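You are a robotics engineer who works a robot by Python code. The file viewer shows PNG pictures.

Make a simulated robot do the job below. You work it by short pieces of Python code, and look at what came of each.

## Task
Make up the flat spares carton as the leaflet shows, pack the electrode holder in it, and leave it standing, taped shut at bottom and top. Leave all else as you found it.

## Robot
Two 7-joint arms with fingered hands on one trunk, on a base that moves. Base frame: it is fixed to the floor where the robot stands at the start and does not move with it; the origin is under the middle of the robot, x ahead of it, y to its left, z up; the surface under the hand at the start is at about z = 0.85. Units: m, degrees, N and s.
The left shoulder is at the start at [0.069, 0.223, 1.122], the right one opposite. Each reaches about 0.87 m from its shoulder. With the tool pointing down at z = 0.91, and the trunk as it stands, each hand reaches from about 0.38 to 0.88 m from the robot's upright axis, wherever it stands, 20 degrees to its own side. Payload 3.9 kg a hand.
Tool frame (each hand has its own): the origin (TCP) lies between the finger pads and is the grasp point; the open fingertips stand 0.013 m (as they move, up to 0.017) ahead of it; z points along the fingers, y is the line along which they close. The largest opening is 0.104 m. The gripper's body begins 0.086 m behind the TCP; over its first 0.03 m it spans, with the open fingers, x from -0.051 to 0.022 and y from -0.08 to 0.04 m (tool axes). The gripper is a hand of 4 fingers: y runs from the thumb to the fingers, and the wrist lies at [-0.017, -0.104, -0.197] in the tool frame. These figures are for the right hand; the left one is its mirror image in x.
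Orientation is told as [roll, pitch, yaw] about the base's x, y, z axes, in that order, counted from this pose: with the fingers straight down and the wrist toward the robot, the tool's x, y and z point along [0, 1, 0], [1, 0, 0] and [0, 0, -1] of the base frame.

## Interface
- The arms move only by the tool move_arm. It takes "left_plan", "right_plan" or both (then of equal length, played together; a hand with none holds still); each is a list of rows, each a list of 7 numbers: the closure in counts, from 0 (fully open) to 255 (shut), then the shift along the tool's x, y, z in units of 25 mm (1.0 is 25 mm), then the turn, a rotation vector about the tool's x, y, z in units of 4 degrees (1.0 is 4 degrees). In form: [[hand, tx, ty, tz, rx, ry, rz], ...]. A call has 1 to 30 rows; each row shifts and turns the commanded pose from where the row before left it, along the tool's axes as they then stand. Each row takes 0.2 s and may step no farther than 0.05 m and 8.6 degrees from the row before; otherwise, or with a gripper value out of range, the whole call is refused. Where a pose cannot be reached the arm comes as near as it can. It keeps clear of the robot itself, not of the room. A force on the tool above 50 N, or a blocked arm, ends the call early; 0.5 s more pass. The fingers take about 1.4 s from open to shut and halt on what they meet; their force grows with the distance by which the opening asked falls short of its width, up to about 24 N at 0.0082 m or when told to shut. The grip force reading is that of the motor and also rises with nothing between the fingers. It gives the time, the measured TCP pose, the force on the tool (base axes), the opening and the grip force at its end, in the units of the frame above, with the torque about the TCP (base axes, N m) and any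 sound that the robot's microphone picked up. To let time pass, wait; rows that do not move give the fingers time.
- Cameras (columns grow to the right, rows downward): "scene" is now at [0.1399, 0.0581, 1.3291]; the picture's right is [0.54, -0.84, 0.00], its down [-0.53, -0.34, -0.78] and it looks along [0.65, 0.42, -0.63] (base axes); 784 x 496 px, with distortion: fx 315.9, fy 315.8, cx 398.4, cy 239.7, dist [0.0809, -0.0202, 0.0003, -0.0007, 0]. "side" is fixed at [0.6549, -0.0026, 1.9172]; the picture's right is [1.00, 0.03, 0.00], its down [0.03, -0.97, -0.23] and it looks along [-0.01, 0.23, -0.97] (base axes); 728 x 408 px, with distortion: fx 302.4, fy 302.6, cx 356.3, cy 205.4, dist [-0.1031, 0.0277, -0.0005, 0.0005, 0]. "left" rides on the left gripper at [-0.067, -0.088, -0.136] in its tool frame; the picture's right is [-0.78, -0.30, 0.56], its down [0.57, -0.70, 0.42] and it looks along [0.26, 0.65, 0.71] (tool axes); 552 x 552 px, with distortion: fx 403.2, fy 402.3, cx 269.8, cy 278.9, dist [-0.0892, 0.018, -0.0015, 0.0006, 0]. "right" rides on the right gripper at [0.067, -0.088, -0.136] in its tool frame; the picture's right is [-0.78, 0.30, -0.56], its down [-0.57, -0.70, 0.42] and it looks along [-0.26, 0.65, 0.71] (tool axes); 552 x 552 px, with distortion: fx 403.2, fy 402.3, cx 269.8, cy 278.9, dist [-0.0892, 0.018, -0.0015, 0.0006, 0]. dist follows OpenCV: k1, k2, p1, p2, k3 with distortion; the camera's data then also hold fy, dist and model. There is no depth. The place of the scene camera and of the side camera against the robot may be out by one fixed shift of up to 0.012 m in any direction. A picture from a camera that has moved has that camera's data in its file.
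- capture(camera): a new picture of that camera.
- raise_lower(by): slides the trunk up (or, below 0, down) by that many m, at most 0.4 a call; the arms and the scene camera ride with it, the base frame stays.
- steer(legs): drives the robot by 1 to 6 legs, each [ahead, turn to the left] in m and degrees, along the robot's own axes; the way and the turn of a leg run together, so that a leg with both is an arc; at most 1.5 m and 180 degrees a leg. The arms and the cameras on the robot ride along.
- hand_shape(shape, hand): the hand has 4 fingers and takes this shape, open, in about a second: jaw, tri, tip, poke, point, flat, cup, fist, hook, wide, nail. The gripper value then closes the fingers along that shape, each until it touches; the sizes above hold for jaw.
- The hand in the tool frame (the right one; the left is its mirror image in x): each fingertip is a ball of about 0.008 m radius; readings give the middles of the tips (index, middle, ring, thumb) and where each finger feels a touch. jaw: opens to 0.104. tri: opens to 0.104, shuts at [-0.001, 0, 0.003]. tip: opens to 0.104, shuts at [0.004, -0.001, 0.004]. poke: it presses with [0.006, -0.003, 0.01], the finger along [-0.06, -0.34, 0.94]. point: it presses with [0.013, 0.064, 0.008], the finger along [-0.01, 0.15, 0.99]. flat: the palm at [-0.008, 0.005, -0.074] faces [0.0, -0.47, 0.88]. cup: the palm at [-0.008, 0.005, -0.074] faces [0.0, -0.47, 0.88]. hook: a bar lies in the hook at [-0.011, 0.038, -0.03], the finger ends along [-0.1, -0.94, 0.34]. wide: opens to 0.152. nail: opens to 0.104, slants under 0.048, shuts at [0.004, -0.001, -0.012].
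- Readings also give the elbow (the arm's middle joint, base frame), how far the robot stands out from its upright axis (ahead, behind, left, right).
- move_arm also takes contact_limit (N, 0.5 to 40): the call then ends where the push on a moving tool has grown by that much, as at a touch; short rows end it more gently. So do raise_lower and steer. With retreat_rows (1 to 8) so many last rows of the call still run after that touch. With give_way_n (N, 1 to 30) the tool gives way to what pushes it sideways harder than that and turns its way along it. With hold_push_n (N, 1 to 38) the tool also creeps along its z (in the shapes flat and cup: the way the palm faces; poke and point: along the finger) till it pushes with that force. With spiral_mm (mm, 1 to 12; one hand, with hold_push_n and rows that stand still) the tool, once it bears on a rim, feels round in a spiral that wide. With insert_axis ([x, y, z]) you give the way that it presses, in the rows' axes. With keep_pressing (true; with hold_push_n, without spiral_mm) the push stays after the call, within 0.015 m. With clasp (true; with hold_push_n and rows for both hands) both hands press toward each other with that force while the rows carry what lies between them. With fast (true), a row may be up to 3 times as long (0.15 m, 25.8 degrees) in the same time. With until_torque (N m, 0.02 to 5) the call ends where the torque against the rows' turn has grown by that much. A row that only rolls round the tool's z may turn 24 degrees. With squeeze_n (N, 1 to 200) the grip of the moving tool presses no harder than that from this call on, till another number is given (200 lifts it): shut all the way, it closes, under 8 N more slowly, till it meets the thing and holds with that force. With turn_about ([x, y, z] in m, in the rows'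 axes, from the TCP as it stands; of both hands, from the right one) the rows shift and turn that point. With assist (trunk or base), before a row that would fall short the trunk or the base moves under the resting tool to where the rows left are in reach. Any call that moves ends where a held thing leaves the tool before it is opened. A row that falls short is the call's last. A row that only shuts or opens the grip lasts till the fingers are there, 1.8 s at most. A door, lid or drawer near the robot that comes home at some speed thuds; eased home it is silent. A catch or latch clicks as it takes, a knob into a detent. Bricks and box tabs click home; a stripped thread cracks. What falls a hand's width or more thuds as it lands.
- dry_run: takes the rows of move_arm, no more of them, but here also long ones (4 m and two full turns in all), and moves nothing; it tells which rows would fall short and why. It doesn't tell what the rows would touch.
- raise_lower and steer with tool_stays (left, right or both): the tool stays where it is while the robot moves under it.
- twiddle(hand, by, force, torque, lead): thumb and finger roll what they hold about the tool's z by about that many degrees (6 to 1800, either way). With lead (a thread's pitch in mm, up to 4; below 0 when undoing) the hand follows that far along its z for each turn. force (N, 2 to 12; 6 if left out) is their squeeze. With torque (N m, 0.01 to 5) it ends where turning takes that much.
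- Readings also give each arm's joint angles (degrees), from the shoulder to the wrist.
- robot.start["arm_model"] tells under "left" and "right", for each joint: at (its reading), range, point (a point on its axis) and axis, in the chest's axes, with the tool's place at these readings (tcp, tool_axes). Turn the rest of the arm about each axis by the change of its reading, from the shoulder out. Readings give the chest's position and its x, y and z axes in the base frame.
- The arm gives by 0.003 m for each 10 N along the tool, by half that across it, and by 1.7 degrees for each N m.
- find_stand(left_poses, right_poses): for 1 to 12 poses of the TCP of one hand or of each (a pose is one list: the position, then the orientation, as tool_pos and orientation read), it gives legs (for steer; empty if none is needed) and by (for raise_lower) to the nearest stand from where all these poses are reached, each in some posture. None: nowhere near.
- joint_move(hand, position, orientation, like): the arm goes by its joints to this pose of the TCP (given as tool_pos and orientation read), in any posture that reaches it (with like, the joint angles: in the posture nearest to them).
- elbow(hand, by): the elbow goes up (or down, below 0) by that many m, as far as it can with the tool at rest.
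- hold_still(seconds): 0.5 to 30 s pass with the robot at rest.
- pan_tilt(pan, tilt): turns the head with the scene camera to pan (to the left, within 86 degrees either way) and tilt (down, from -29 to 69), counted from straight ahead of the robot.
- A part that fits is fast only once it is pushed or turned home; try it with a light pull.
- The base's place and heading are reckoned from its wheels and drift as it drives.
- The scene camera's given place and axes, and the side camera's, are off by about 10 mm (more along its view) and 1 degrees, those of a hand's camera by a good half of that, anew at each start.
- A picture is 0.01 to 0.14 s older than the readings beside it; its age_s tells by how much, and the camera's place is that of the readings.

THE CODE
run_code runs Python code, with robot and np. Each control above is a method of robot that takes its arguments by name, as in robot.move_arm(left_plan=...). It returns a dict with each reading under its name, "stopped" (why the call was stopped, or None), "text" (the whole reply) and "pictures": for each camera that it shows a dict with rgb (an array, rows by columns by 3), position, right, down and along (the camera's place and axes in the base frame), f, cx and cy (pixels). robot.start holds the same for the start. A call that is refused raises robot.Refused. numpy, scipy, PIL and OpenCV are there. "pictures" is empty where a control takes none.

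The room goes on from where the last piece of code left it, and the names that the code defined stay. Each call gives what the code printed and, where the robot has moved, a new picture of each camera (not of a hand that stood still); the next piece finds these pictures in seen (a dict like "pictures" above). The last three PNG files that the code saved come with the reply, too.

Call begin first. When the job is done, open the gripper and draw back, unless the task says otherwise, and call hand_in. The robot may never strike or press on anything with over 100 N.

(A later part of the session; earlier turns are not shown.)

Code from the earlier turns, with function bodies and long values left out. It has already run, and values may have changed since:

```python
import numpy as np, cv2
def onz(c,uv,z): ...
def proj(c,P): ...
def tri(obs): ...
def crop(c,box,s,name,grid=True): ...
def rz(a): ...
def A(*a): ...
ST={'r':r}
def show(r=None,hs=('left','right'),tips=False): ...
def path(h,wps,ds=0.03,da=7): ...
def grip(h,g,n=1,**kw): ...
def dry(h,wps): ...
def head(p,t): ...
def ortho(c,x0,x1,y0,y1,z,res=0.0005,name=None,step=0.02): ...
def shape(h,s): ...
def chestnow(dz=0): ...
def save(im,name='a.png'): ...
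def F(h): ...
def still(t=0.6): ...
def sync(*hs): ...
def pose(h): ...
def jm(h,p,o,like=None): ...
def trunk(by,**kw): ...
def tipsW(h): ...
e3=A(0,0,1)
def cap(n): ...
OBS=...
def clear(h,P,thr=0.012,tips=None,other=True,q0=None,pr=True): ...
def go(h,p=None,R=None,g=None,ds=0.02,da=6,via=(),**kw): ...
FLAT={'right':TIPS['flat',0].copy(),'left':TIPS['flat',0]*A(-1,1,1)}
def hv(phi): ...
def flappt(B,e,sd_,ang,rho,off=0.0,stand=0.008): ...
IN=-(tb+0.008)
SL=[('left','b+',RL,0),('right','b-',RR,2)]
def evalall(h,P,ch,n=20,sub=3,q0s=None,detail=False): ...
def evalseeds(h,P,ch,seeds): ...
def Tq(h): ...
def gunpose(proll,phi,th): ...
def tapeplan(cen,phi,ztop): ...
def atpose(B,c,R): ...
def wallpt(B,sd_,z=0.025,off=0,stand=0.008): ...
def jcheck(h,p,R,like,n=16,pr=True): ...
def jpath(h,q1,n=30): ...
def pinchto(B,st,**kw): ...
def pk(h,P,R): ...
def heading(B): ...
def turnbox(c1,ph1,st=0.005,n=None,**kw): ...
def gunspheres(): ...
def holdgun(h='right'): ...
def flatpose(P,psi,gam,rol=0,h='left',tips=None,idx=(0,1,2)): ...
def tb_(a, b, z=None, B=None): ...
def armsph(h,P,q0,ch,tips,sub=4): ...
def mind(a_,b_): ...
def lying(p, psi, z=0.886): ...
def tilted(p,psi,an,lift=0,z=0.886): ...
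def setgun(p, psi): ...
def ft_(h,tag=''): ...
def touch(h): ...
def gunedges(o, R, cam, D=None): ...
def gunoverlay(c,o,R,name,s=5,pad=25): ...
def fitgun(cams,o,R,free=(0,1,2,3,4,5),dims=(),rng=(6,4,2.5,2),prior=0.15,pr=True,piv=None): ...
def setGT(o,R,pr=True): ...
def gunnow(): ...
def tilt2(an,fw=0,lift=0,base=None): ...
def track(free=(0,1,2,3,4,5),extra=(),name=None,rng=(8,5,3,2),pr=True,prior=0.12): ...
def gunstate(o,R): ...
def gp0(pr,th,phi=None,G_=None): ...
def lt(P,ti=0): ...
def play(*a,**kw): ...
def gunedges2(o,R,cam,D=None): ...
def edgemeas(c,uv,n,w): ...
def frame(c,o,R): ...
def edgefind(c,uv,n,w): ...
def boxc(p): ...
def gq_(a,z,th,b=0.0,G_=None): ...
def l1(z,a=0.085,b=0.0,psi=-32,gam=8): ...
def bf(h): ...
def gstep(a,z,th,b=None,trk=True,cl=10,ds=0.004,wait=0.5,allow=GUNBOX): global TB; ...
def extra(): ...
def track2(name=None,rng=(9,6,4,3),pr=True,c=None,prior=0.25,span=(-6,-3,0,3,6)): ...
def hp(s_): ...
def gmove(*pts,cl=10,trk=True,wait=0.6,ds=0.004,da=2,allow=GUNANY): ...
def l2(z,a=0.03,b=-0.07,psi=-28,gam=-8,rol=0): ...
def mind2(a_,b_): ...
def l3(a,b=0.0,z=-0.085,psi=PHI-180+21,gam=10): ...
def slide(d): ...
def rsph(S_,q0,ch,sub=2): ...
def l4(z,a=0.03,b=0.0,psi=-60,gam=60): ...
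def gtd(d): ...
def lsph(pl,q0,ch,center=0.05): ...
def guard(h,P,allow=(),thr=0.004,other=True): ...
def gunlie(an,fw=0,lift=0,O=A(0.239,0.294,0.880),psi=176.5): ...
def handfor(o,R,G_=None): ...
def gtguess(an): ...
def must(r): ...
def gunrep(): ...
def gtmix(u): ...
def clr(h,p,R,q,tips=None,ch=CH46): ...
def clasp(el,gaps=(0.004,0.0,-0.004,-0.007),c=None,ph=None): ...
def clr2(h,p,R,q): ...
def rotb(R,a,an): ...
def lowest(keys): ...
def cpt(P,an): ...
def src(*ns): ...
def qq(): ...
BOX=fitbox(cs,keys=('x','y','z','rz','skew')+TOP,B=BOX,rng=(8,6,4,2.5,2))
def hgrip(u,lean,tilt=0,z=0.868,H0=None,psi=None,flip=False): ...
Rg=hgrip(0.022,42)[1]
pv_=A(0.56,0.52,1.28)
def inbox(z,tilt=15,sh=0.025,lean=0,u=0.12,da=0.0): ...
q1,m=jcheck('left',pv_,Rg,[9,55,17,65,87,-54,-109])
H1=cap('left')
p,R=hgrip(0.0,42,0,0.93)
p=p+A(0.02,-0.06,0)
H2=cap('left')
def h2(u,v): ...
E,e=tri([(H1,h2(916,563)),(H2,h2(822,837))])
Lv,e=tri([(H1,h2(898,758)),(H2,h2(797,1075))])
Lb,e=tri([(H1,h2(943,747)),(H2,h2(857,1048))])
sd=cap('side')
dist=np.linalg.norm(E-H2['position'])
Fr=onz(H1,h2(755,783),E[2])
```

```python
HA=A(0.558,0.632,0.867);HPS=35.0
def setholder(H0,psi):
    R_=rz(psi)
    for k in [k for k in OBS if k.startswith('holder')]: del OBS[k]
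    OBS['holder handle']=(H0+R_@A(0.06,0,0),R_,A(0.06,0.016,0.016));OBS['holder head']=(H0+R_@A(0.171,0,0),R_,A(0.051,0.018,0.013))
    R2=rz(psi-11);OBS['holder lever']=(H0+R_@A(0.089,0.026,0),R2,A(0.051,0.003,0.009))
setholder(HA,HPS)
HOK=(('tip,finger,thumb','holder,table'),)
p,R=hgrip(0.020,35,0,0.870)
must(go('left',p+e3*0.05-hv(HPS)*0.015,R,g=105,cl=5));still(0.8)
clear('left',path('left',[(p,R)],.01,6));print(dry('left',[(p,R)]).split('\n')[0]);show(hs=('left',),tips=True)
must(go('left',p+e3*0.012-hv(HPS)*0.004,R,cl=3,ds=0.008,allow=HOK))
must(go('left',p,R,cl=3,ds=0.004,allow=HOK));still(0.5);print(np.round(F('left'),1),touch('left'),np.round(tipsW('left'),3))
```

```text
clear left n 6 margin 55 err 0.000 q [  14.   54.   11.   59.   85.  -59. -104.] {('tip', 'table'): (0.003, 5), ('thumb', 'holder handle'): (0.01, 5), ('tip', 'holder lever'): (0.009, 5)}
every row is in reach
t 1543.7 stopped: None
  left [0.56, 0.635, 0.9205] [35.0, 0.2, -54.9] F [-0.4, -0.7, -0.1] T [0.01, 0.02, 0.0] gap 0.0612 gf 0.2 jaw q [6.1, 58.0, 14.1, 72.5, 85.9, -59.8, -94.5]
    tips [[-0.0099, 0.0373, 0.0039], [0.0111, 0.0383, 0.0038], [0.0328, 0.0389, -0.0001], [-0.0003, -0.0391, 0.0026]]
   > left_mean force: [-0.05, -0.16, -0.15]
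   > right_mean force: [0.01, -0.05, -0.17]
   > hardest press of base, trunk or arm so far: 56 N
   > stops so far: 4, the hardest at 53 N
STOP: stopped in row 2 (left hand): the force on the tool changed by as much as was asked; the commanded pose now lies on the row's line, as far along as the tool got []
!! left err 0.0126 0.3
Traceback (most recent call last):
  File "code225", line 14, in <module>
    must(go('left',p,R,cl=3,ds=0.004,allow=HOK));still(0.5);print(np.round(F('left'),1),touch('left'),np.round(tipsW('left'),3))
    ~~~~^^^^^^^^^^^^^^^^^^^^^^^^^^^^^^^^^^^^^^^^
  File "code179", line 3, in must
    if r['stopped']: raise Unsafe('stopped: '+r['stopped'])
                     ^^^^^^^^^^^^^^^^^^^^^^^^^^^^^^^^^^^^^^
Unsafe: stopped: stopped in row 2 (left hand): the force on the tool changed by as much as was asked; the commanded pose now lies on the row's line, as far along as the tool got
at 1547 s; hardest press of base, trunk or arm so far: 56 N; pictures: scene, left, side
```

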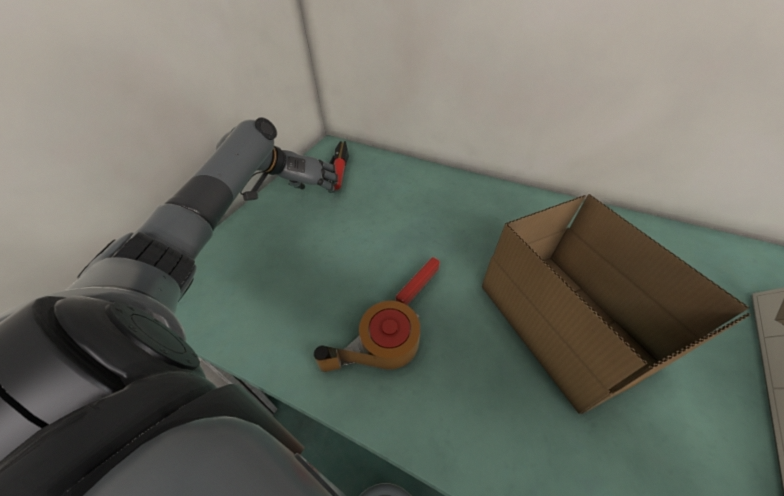

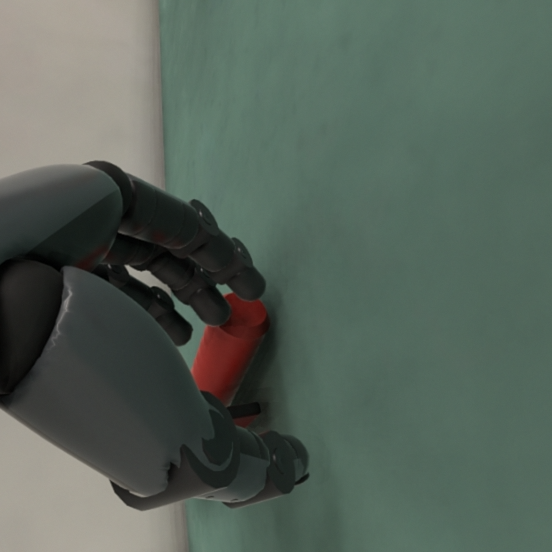

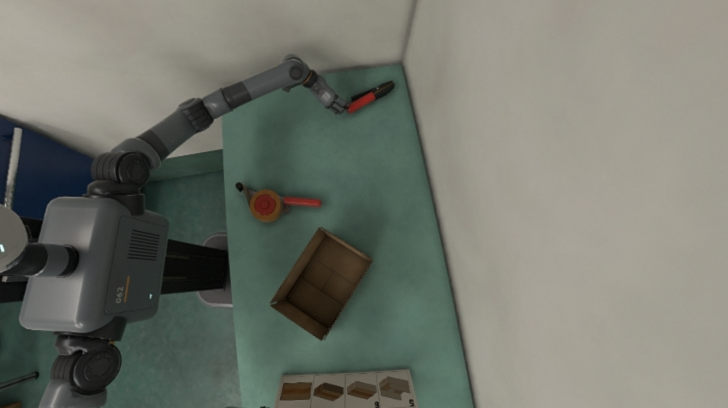

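```python
still(0.5);sync('left');show(hs=('left',),tips=True);print(np.round(tipsW('left'),3))
H3=cap('left');sd=cap('side');sc=cap('scene')
crop(H3,(140,240,340,520),4,'a.png');crop(sd,(320,60,410,125),9,'b.png');crop(sc,(300,125,375,205),9,'c.png')
```

```text
t 1547.6 stopped: None
  left [0.5701, 0.6412, 0.8823] [35.1, 0.0, -54.9] F [-1.3, -1.0, 1.6] T [-0.04, -0.03, -0.05] gap 0.0613 gf 0.2 jaw q [11.2, 55.1, 11.4, 63.5, 85.8, -58.5, -101.3]
    tips [[-0.0099, 0.0373, 0.0039], [0.0111, 0.0383, 0.0038], [0.0328, 0.0389, -0.0001], [-0.0003, -0.0391, 0.0026]]
   > left_mean force: [-1.35, -0.78, 1.14]
   > left_touch: [-, [0.0142, 0.0377, 0.0131], -, -]
   > right_mean force: [-0.09, -0.3, 0.06]
   > hardest press of base, trunk or arm so far: 56 N
   > stops so far: 4, the hardest at 53 N
[[0.587 0.607 0.873]
 [0.601 0.616 0.886]
 [0.614 0.625 0.901]
 [0.549 0.674 0.88 ]]
at 1548 s; hardest press of base, trunk or arm so far: 56 N; pictures: scene, side, a.png, b.png, c.png
```

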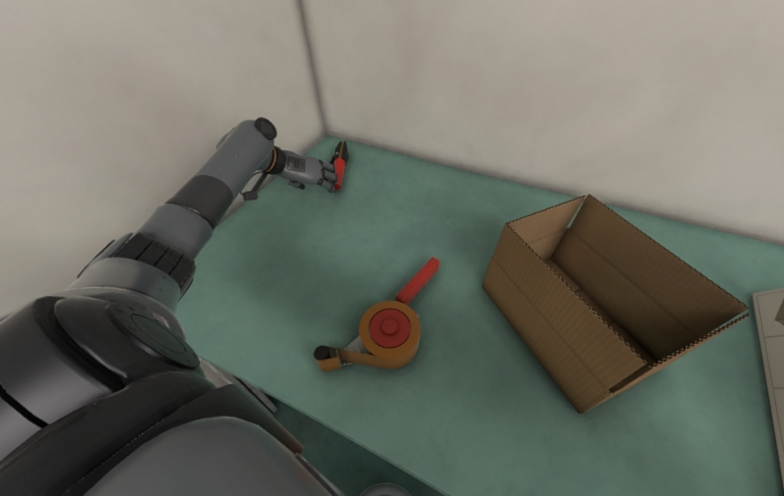

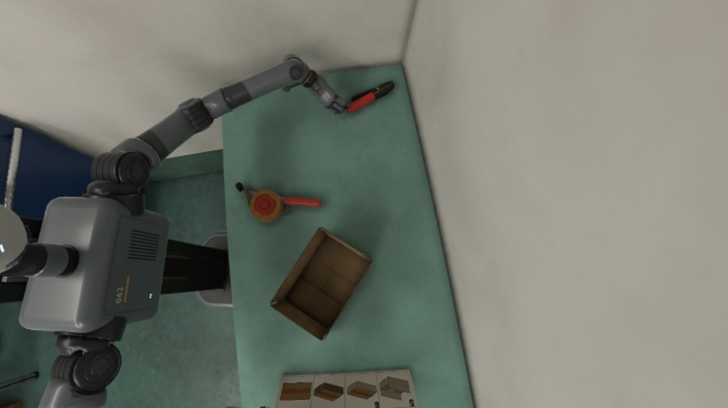

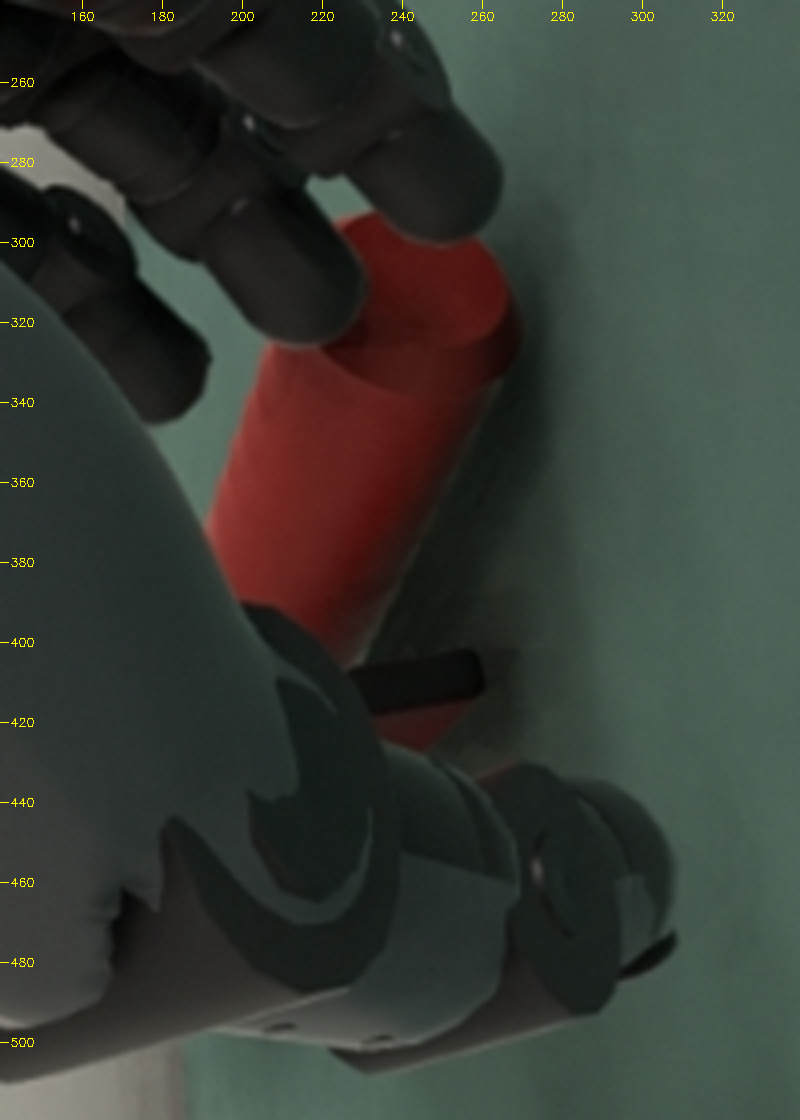

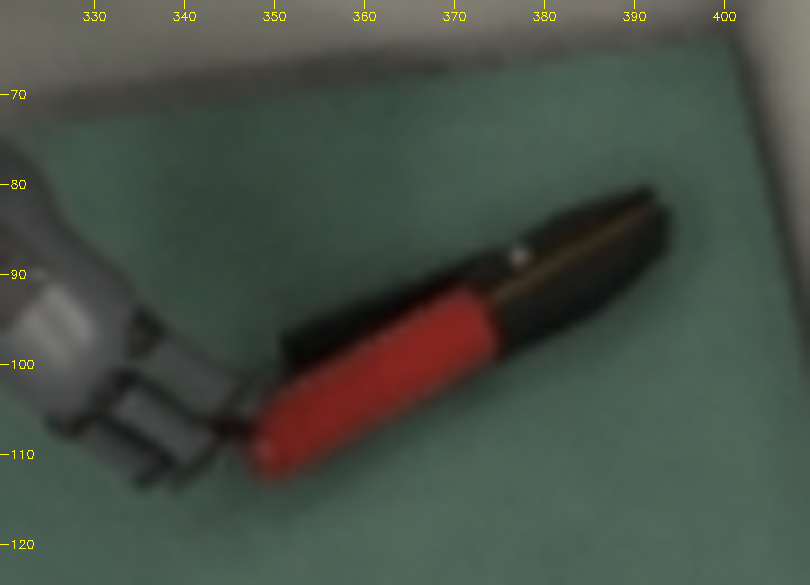

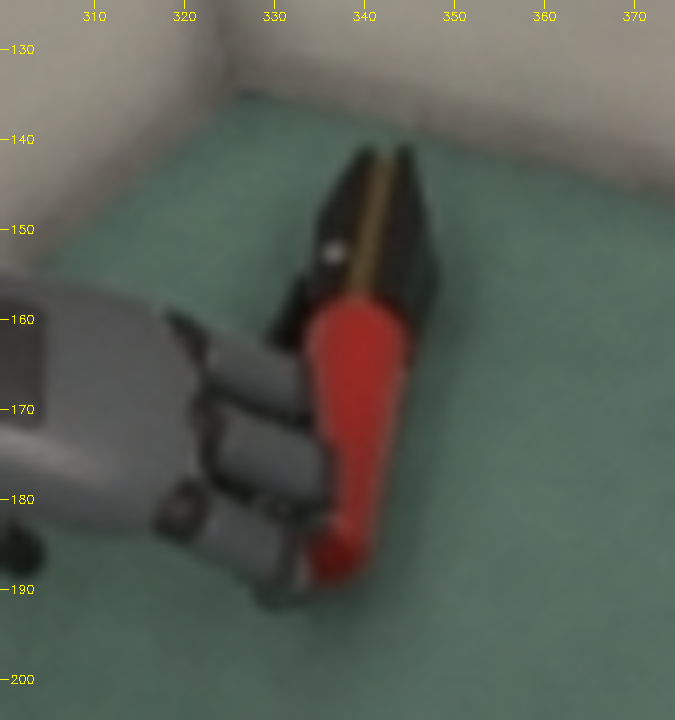

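```python
p,R=pose('left')
del OBS['holder handle'],OBS['holder head'],OBS['holder lever']
must(go('left',p+e3*0.03-hv(35)*0.015,R,cl=None,ds=.008,allow=HOK))
p,R=hgrip(0.0,45,0,0.975,A(0.610,0.619,0.867));must(go('left',p,R,cl=5));still(0.8)
H4=cap('left');sd=cap('side');save(cv2.resize(H4['rgb'],None,fx=2,fy=2,interpolation=cv2.INTER_CUBIC),'a.png')
ortho(H4,0.56,0.83,0.58,0.82,0.867,name='b.png',res=0.0003);print(onz(H3,(245,310),0.867))
```

```text
[[0.606  0.6147 0.867 ]]
at 1554 s; hardest press of base, trunk or arm so far: 56 N; pictures: scene, left, side, a.png, b.png
```

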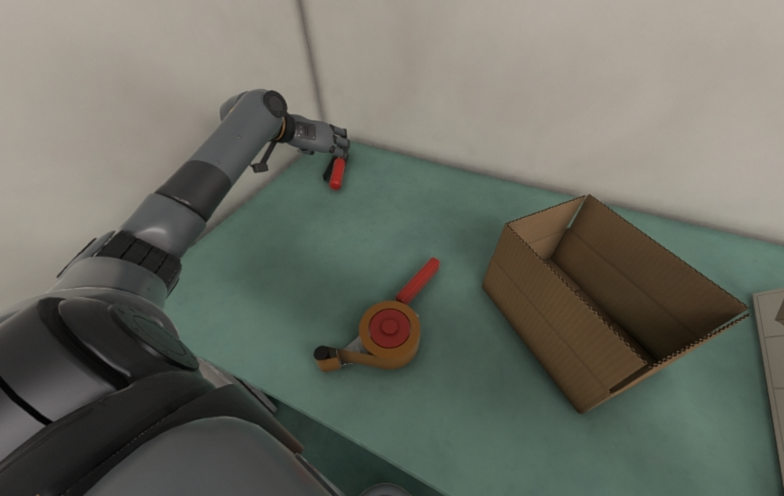

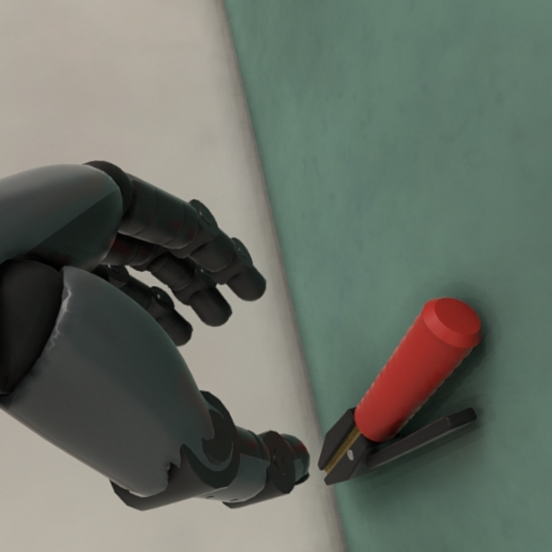

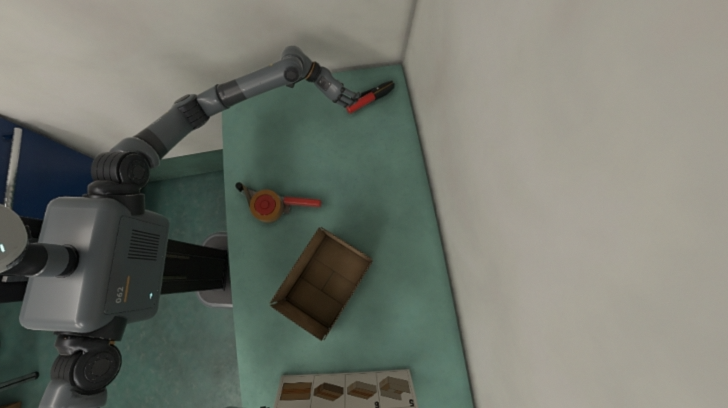

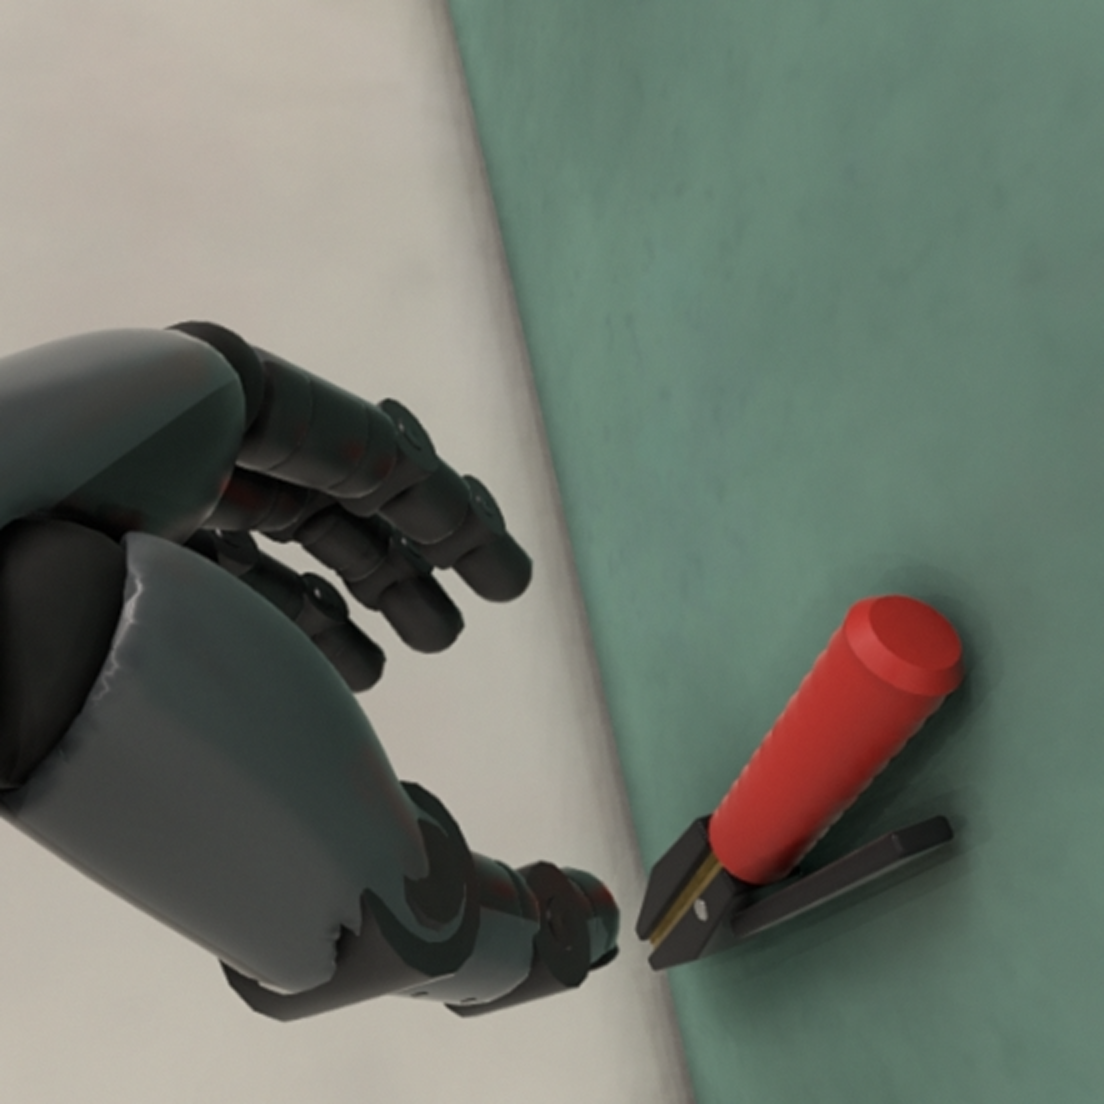

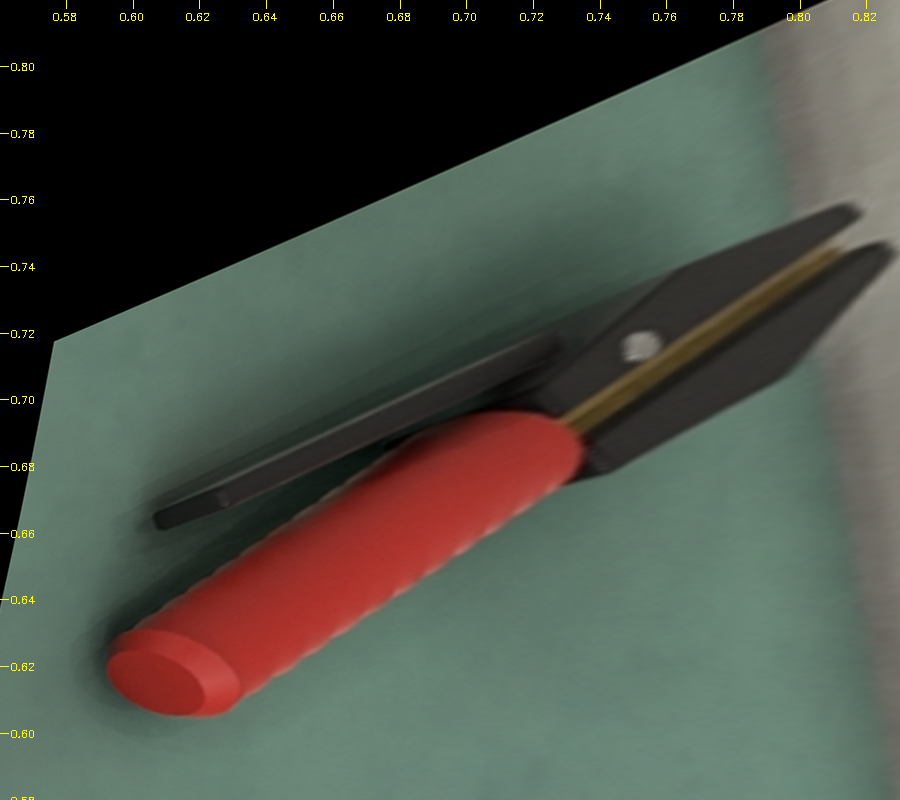

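```python
HA=A(0.6067,0.6152,0.867);HPS=35.3;setholder(HA,HPS)
pG,RG_=hgrip(0.020,42,0,0.871)
print(dry('left',[(pG+e3*0.035-hv(HPS)*0.01,RG_),(pG,RG_)]).split('\n')[0]);clear('left',path('left',[(pG+e3*0.035-hv(HPS)*0.01,RG_),(pG,RG_)],.01,6))
must(go('left',pG+e3*0.035-hv(HPS)*0.01,RG_,cl=3));still(1.0)
def hover(c,name='a.png',s=2,H0=None,psi=None):
    H0=HA if H0 is None else H0;psi=HPS if psi is None else psi;R_=rz(psi)
    im=cv2.resize(c['rgb'],None,fx=s,fy=s,interpolation=cv2.INTER_CUBIC);t=np.linspace(0,2*np.pi,30)
    Ls=[np.c_[0*t+u,r*np.cos(t),r*np.sin(t)] for u,r in ((0,0.0125),(0.006,0.016),(0.117,0.016))]+[np.array([[0.039,0.036,-0.01],[0.039,0.036,0.008],[0.138,0.017,0.008]]),np.c_[0.147+0.003*np.cos(t),0.0077+0.003*np.sin(t),0*t+0.0137],np.array([[0.12,0,0.012],[0.222,0,0.01]])]
    for L_ in Ls: cv2.polylines(im,[((proj(c,H0+L_@R_.T)+.5)*s).astype(np.int32)],False,(0,255,255),1,cv2.LINE_AA)
    if name: save(im,name)
    return im
hover(cap('left'));print(qq())
```

```text
every row is in reach
clear left n 11 margin 56 err 0.000 q [  18.   50.    9.   58.   82.  -51. -107.] {('thumb', 'holder handle'): (0.01, 10), ('tip', 'holder lever'): (0.008, 10), ('tip', 'table'): (0.003, 10)}
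[[13, 53, 10, 68, 81, -52, -99], [25, 104, -41, 128, 0, -32, -156]]
at 1558 s; hardest press of base, trunk or arm so far: 56 N; pictures: scene, left, side, a.png
```

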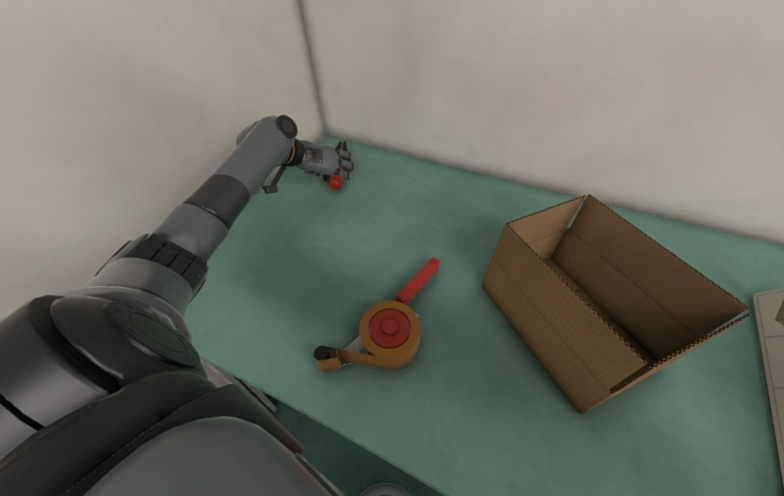

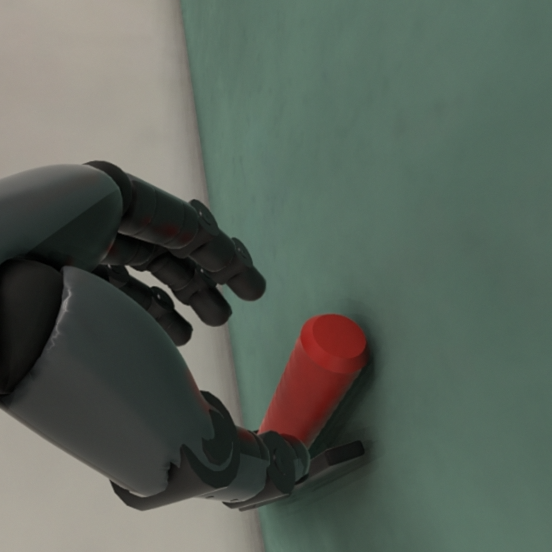

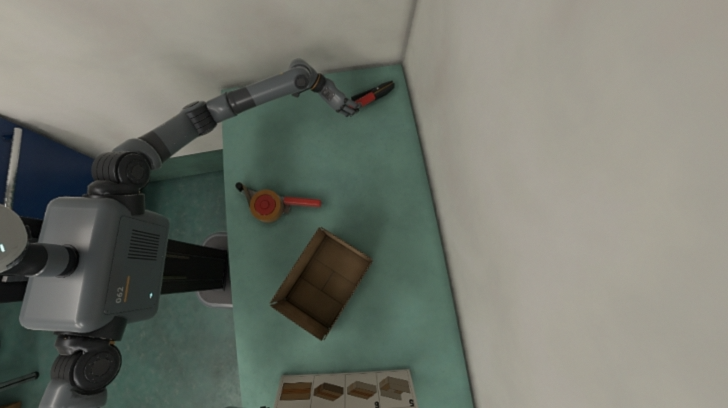

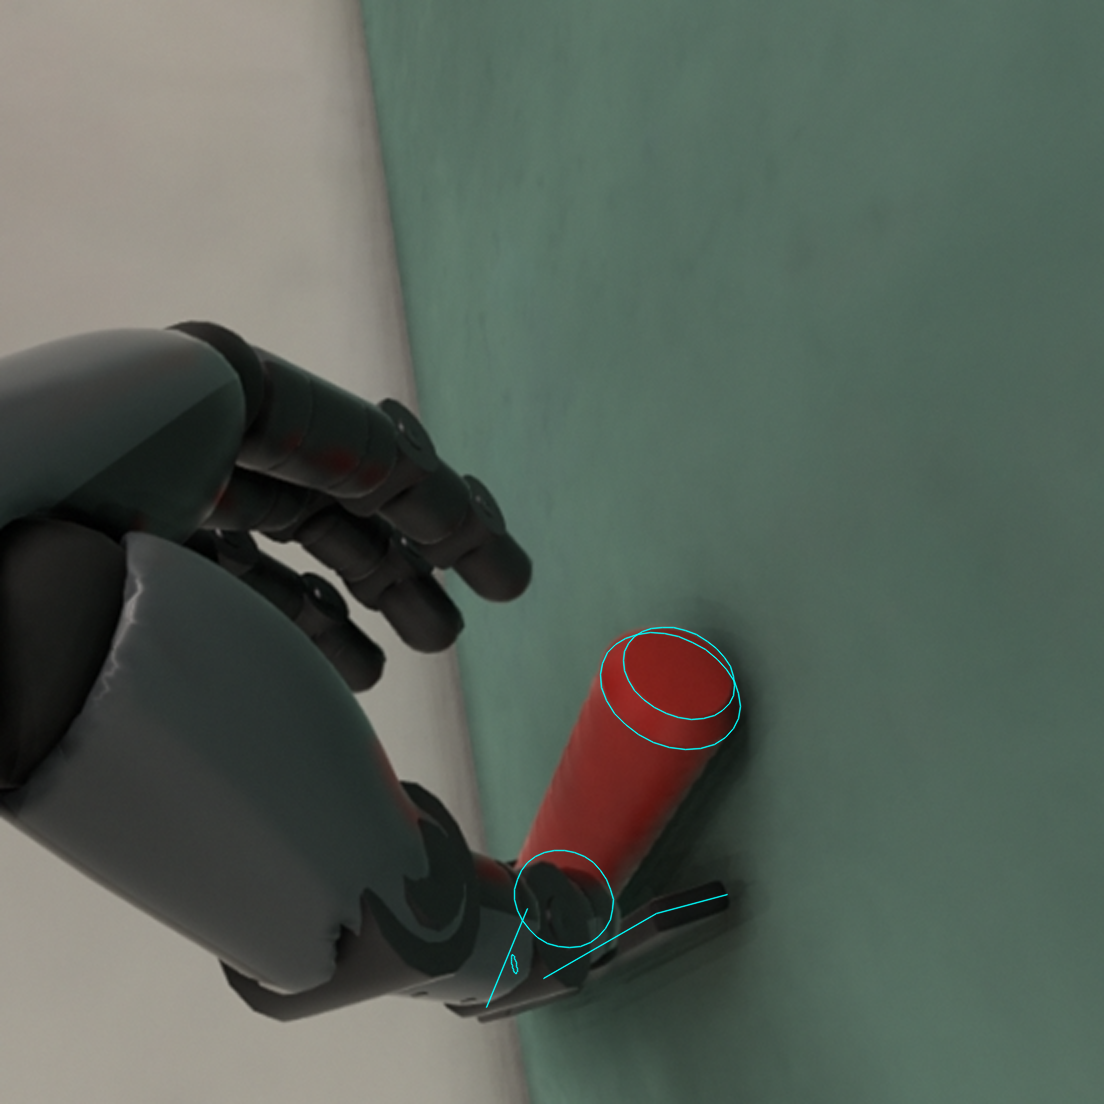

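```python
must(go('left',pG+e3*0.012-hv(HPS)*0.004,RG_,cl=3,ds=0.008,allow=HOK))
must(go('left',pG,RG_,cl=3,ds=0.004,allow=HOK));still(0.5);print(np.round(F('left'),1),touch('left'))
im=hover(cap('left'),None,1)
grip('left',160);grip('left',255,squeeze_n=16);still(0.8);show(hs=('left',),tips=True)
save(np.hstack([im,hover(cap('left'),None,1)]))
```

```text
[-0.2  0.1  0. ] []
t 1564.0 stopped: None
  left [0.6213, 0.6277, 0.871] [42.1, 0.3, -54.9] F [0.5, -0.5, 0.3] T [-0.02, -0.03, 0.03] gap 0.0251 gf 11.2 jaw q [18.4, 50.5, 8.2, 57.6, 82.5, -51.2, -107.2]
    tips [[-0.009, 0.0209, 0.0033], [0.0113, 0.0196, 0.0044], [0.0309, 0.0152, 0.0001], [0.0, -0.0214, 0.0015]]
   > left_mean force: [0.03, 0.44, 0.13]
   > left_touch: [[-0.0087, 0.016, 0.0029], [0.0099, 0.0142, 0.0051], -, [-0.0018, -0.0149, 0.0025]]
   > right_mean force: [0.01, -0.26, 0.22]
   > hardest press of base, trunk or arm so far: 56 N
   > stops so far: 4, the hardest at 53 N
at 1564 s; hardest press of base, trunk or arm so far: 56 N; pictures: scene, left, side, a.png
```

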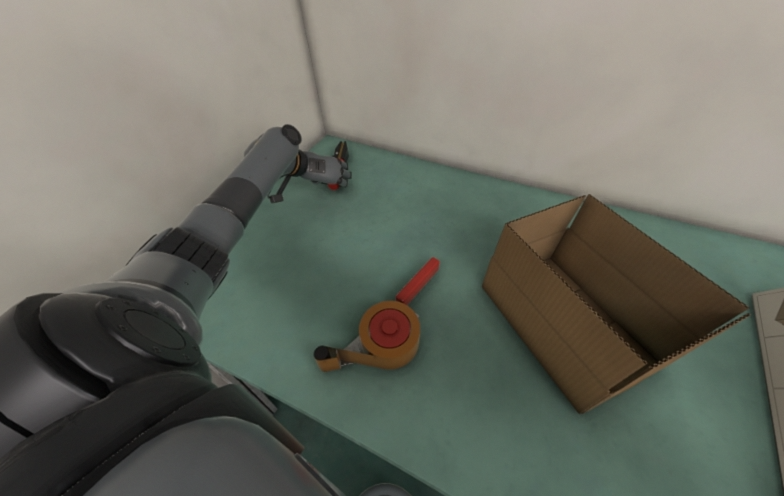

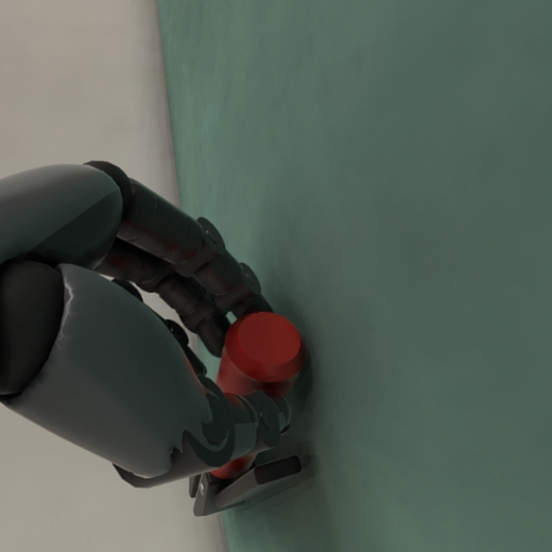

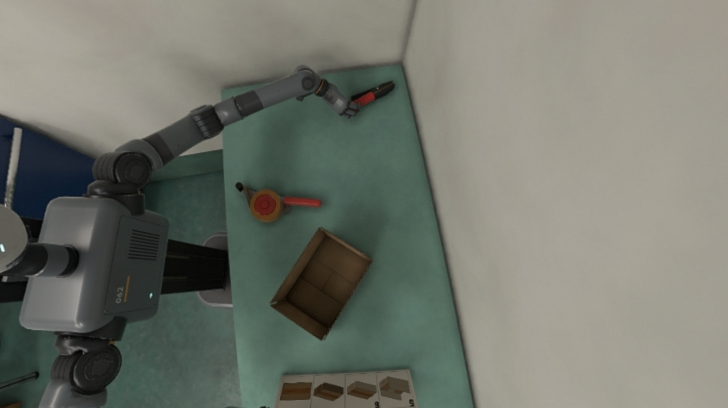

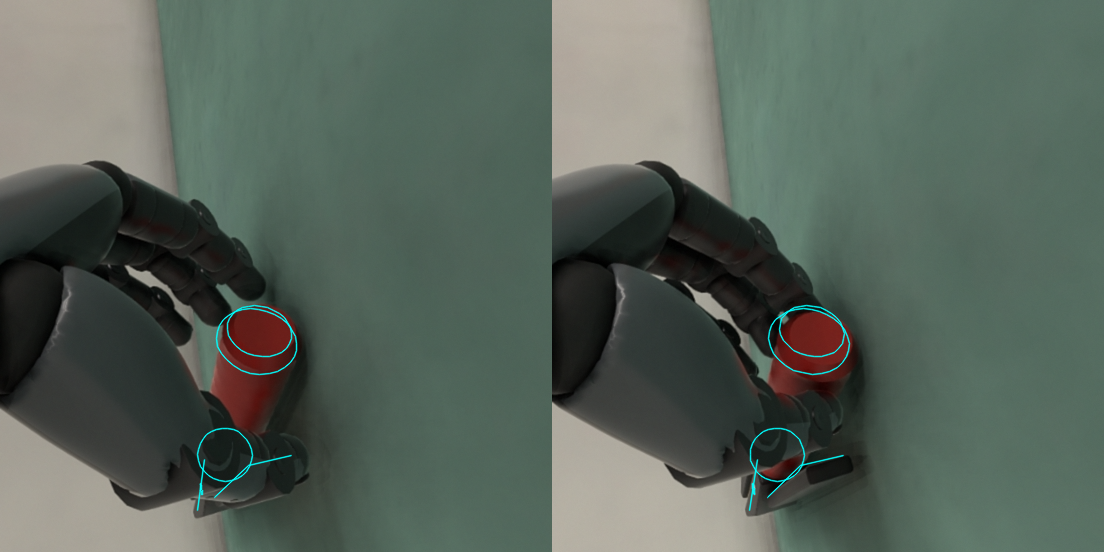

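```python
for k in [k for k in OBS if k.startswith('holder')]: del OBS[k]
HB=A(0.475,0.43,0.867)
for t in (0.0,0.15,0.5,1.0):
    H0=HA+(HB-HA)*t;ps=HPS+(50-HPS)*(1-(1-t)**2)
    must(go('left',*hgrip(0.020,42,0,0.8735,H0,ps),cl=8,ds=0.005,da=2,allow=HOK));still(0.5)
    print(t,np.round(F('left'),1),np.round(Tq('left'),2),ST['r']['left_finger_gap'],qq()[0],touch('left'))
hover(cap('left'),'a.png',1,HB+e3*0.0025,50);
```

```text
0.0 [ 0.1  0.3 -1.8] [-0.03  0.04  0.  ] 0.0249 [18, 51, 8, 58, 82, -51, -107] ['left_touch: [[-0.0087, 0.0166, 0.0025], [0.0106, 0.0136, 0.0056], -, [-0.0018, -0.0145, 0.0037]]']
0.15 [-0.4 -0.3 -1.6] [ 0.02  0.02 -0.03] 0.0228 [7, 50, 9, 75, 75, -46, -91] ['left_touch: [[-0.0086, 0.0157, 0.0028], [0.0103, 0.0147, 0.0059], -, [-0.0001, -0.014, 0.0044]]']
0.5 [ 0.   0.3 -1.4] [-0.02  0.   -0.05] 0.0232 [-8, 44, 9, 99, 50, -42, -63] ['left_touch: [[-0.0081, 0.0161, 0.0029], [0.0098, 0.0154, 0.0057], -, [-0.0006, -0.0142, 0.0037]]']
1.0 [ 0.5  0.4 -1.8] [ 0.01  0.02 -0.02] 0.0229 [-22, 31, 6, 120, 26, -45, -48] ['left_touch: [[-0.0079, 0.0162, 0.003], [0.0094, 0.0144, 0.0048], -, [-0.0011, -0.015, 0.0041]]']
at 1578 s; hardest press of base, trunk or arm so far: 56 N; pictures: scene, left, side, a.png
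```

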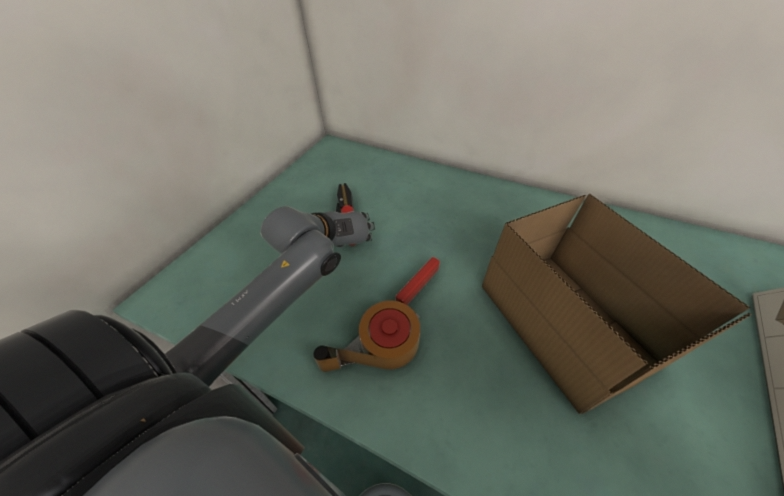

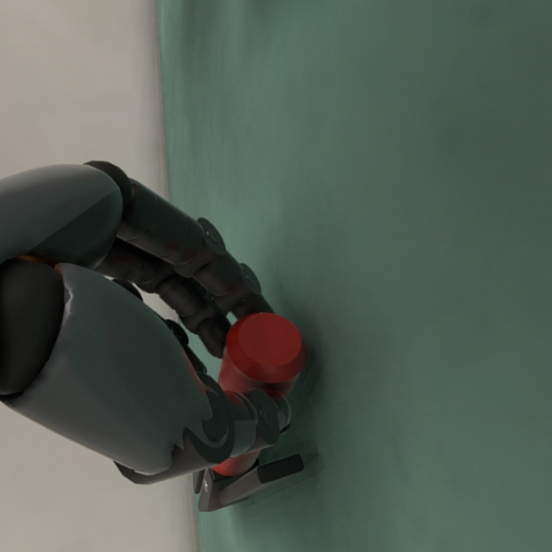

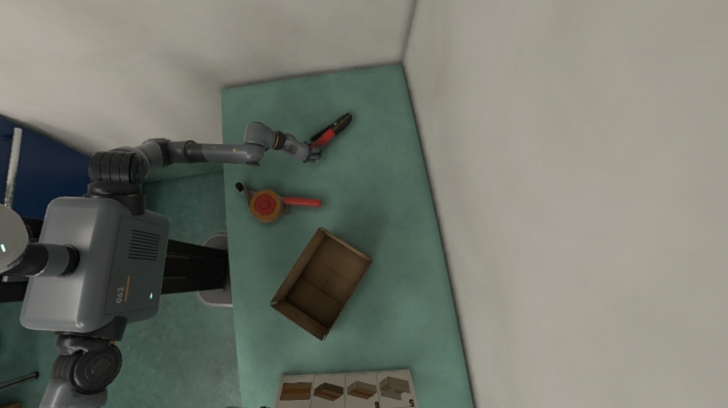

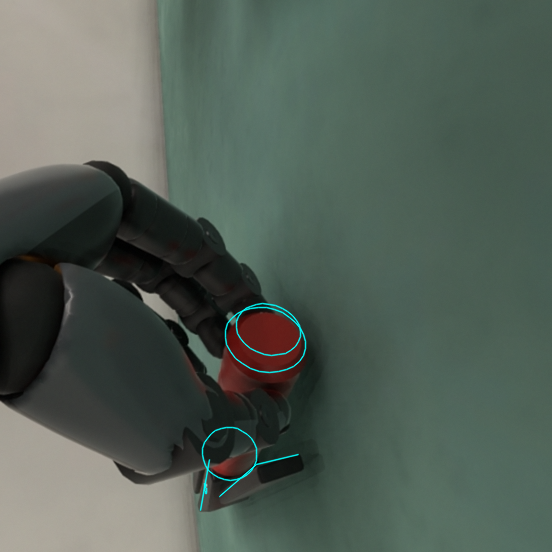

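```python
must(go('left',*hgrip(0.020,42,0,0.8708,HB,50),cl=5,ds=0.002,allow=HOK))
for g in (200,160,110): grip('left',g)
still(0.5);HA=HB.copy();HPS=50;setholder(HA,HPS)
must(go('left',*hgrip(0.016,42,0,0.91),cl=4,ds=0.008,allow=HOK))
must(go('left',*hgrip(0.06,25,0,0.99),cl=5,ds=0.015));still(0.5)
hover(cap('left'),'a.png',2);print(qq())
```

```text
[[-7, 46, 20, 117, 56, -73, -42], [25, 104, -41, 128, 0, -32, -156]]
at 1588 s; hardest press of base, trunk or arm so far: 56 N; pictures: scene, left, side, a.png
```

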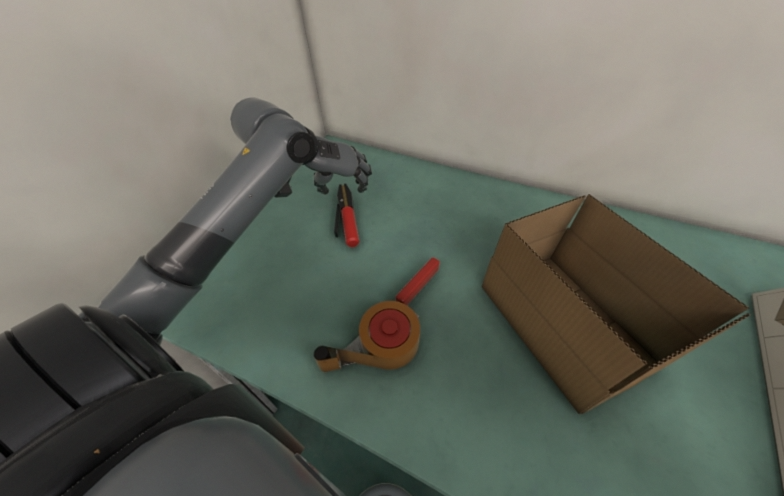

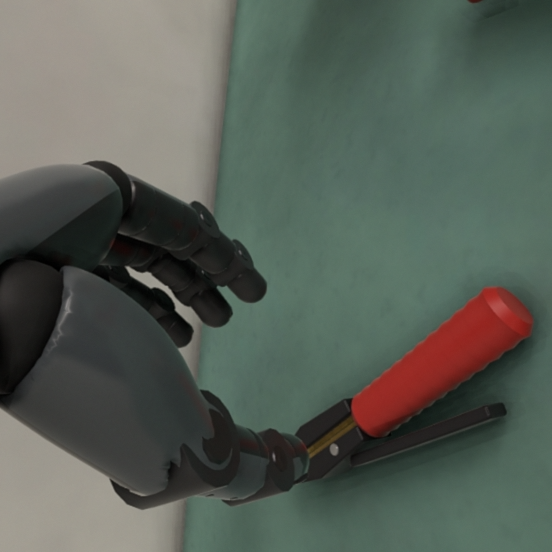

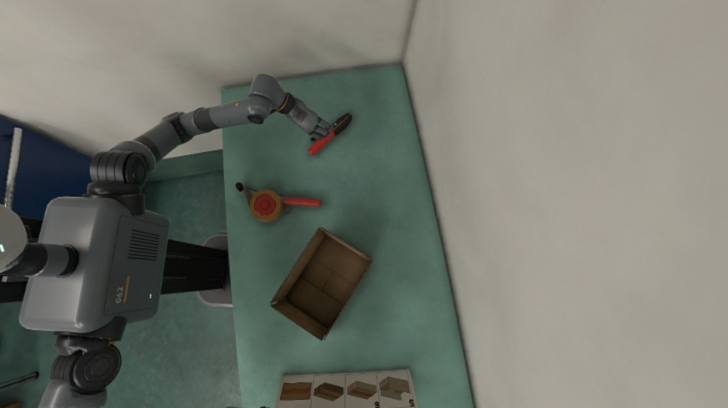

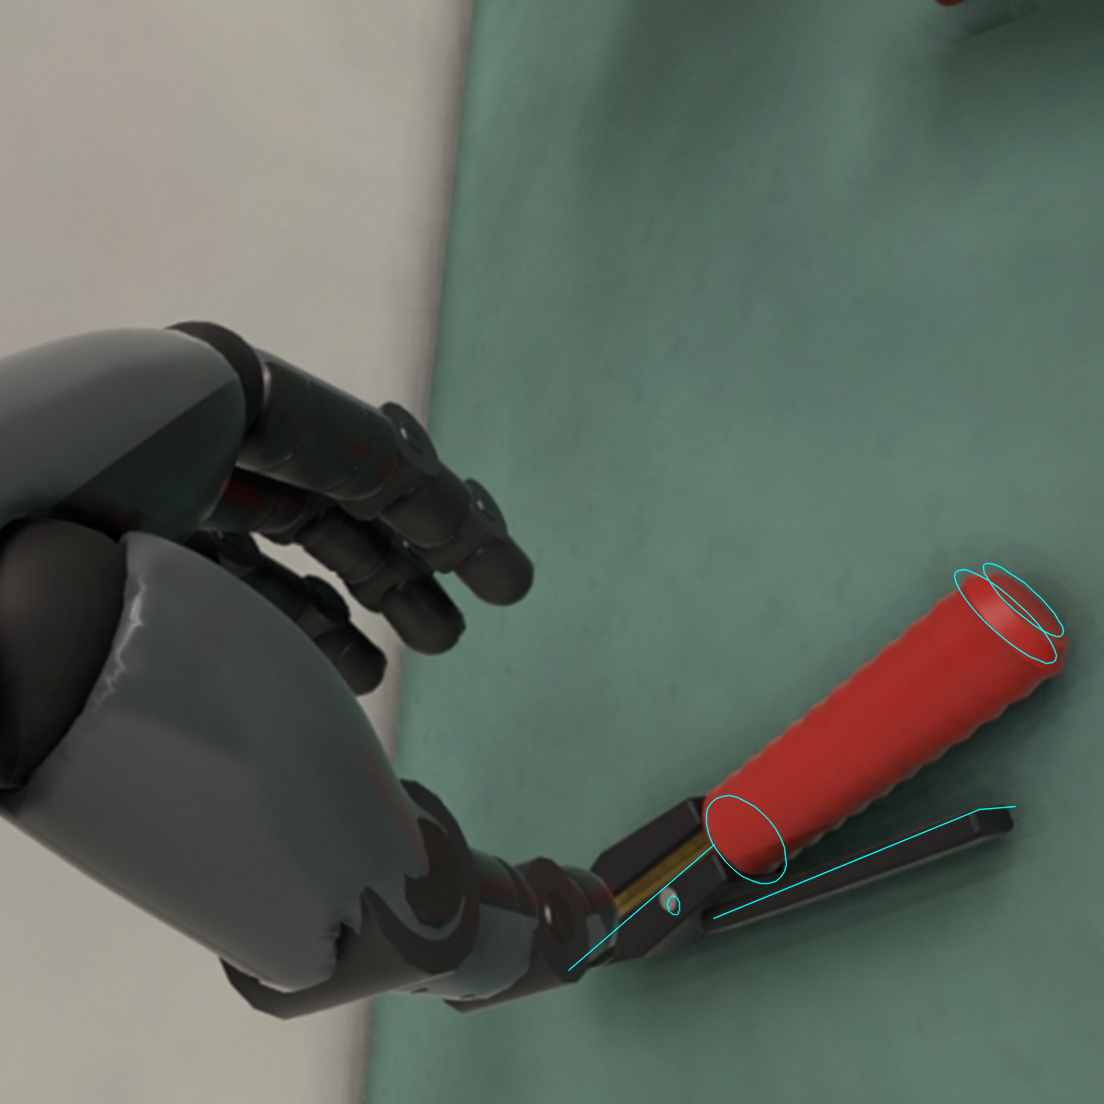

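```python
HA=HB+hv(140)*0.003;HPS=48.6;setholder(HA,HPS)
must(go('left',A(0.56,0.40,1.08),hgrip(0.06,10)[1],cl=None))
trunk(1.375-chestnow()[0][2]);head(-5,52)
shape('left','flat');still(0.5)
RLs,RRs=SL[0][2],SL[1][2]
def tpf(h,P,R,ti): return np.array(P)-R@FLAT[h][ti],R
for h,sd_,R_,ti,off in (('left','b+',RLs,0,0.03),('right','b-',RRs,2,-0.01)):
    Pp=[tpf(h,flappt(BOX,1,sd_,0,0.075,off=off,stand=IN-0.018)+e3*0.12,R_,ti)]+[tpf(h,flappt(BOX,1,sd_,x,0.075,off=off,stand=IN),R_,ti) for x in (0,-45)]
    sd2='a+' if h=='left' else 'a-'
    Pp+=[tpf(h,flappt(BOX,1,sd2,x,0.068,off=0.02 if h=='left' else -0.02),R_,0 if h=='left' else 1) for x in (0,131)]
    print(h);evalall(h,Pp,chestnow(),n=14)
print(qq())
```

```text
left
[ 100.   62.  -94.  126. -115.   72. -108.] [17, 11, 18, 22] [  79.   41. -107.   97. -141.   56.  -99.]
[   7.   -8.  -36.  128.  -27. -111.    3.] [9, 11, 17, 32] [  7.  18. -45. 101. -10. -74.  32.]
[ 69.  62. -80. 143.  43. -90.  79.] [1, 3, 9, 28] [ 33.  42. -74. 106.   8. -72.  63.]
right
[ 72.  63. -65. 111.  93. -77.  10.] [34, 44, 16, 21] [ 45.  60. -70. 109.  68. -60.   6.]
[ 81.  63. -78.  89. -77.  72. 168.] [4, 13, 12, 7] [ 61.  61. -88.  88. -88.  48. 163.]
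[[17, 53, 12, 109, 68, -90, -26], [26, 104, -42, 128, 0, -32, -156]]
at 1596 s; hardest press of base, trunk or arm so far: 56 N; pictures: scene, right, left, side
```

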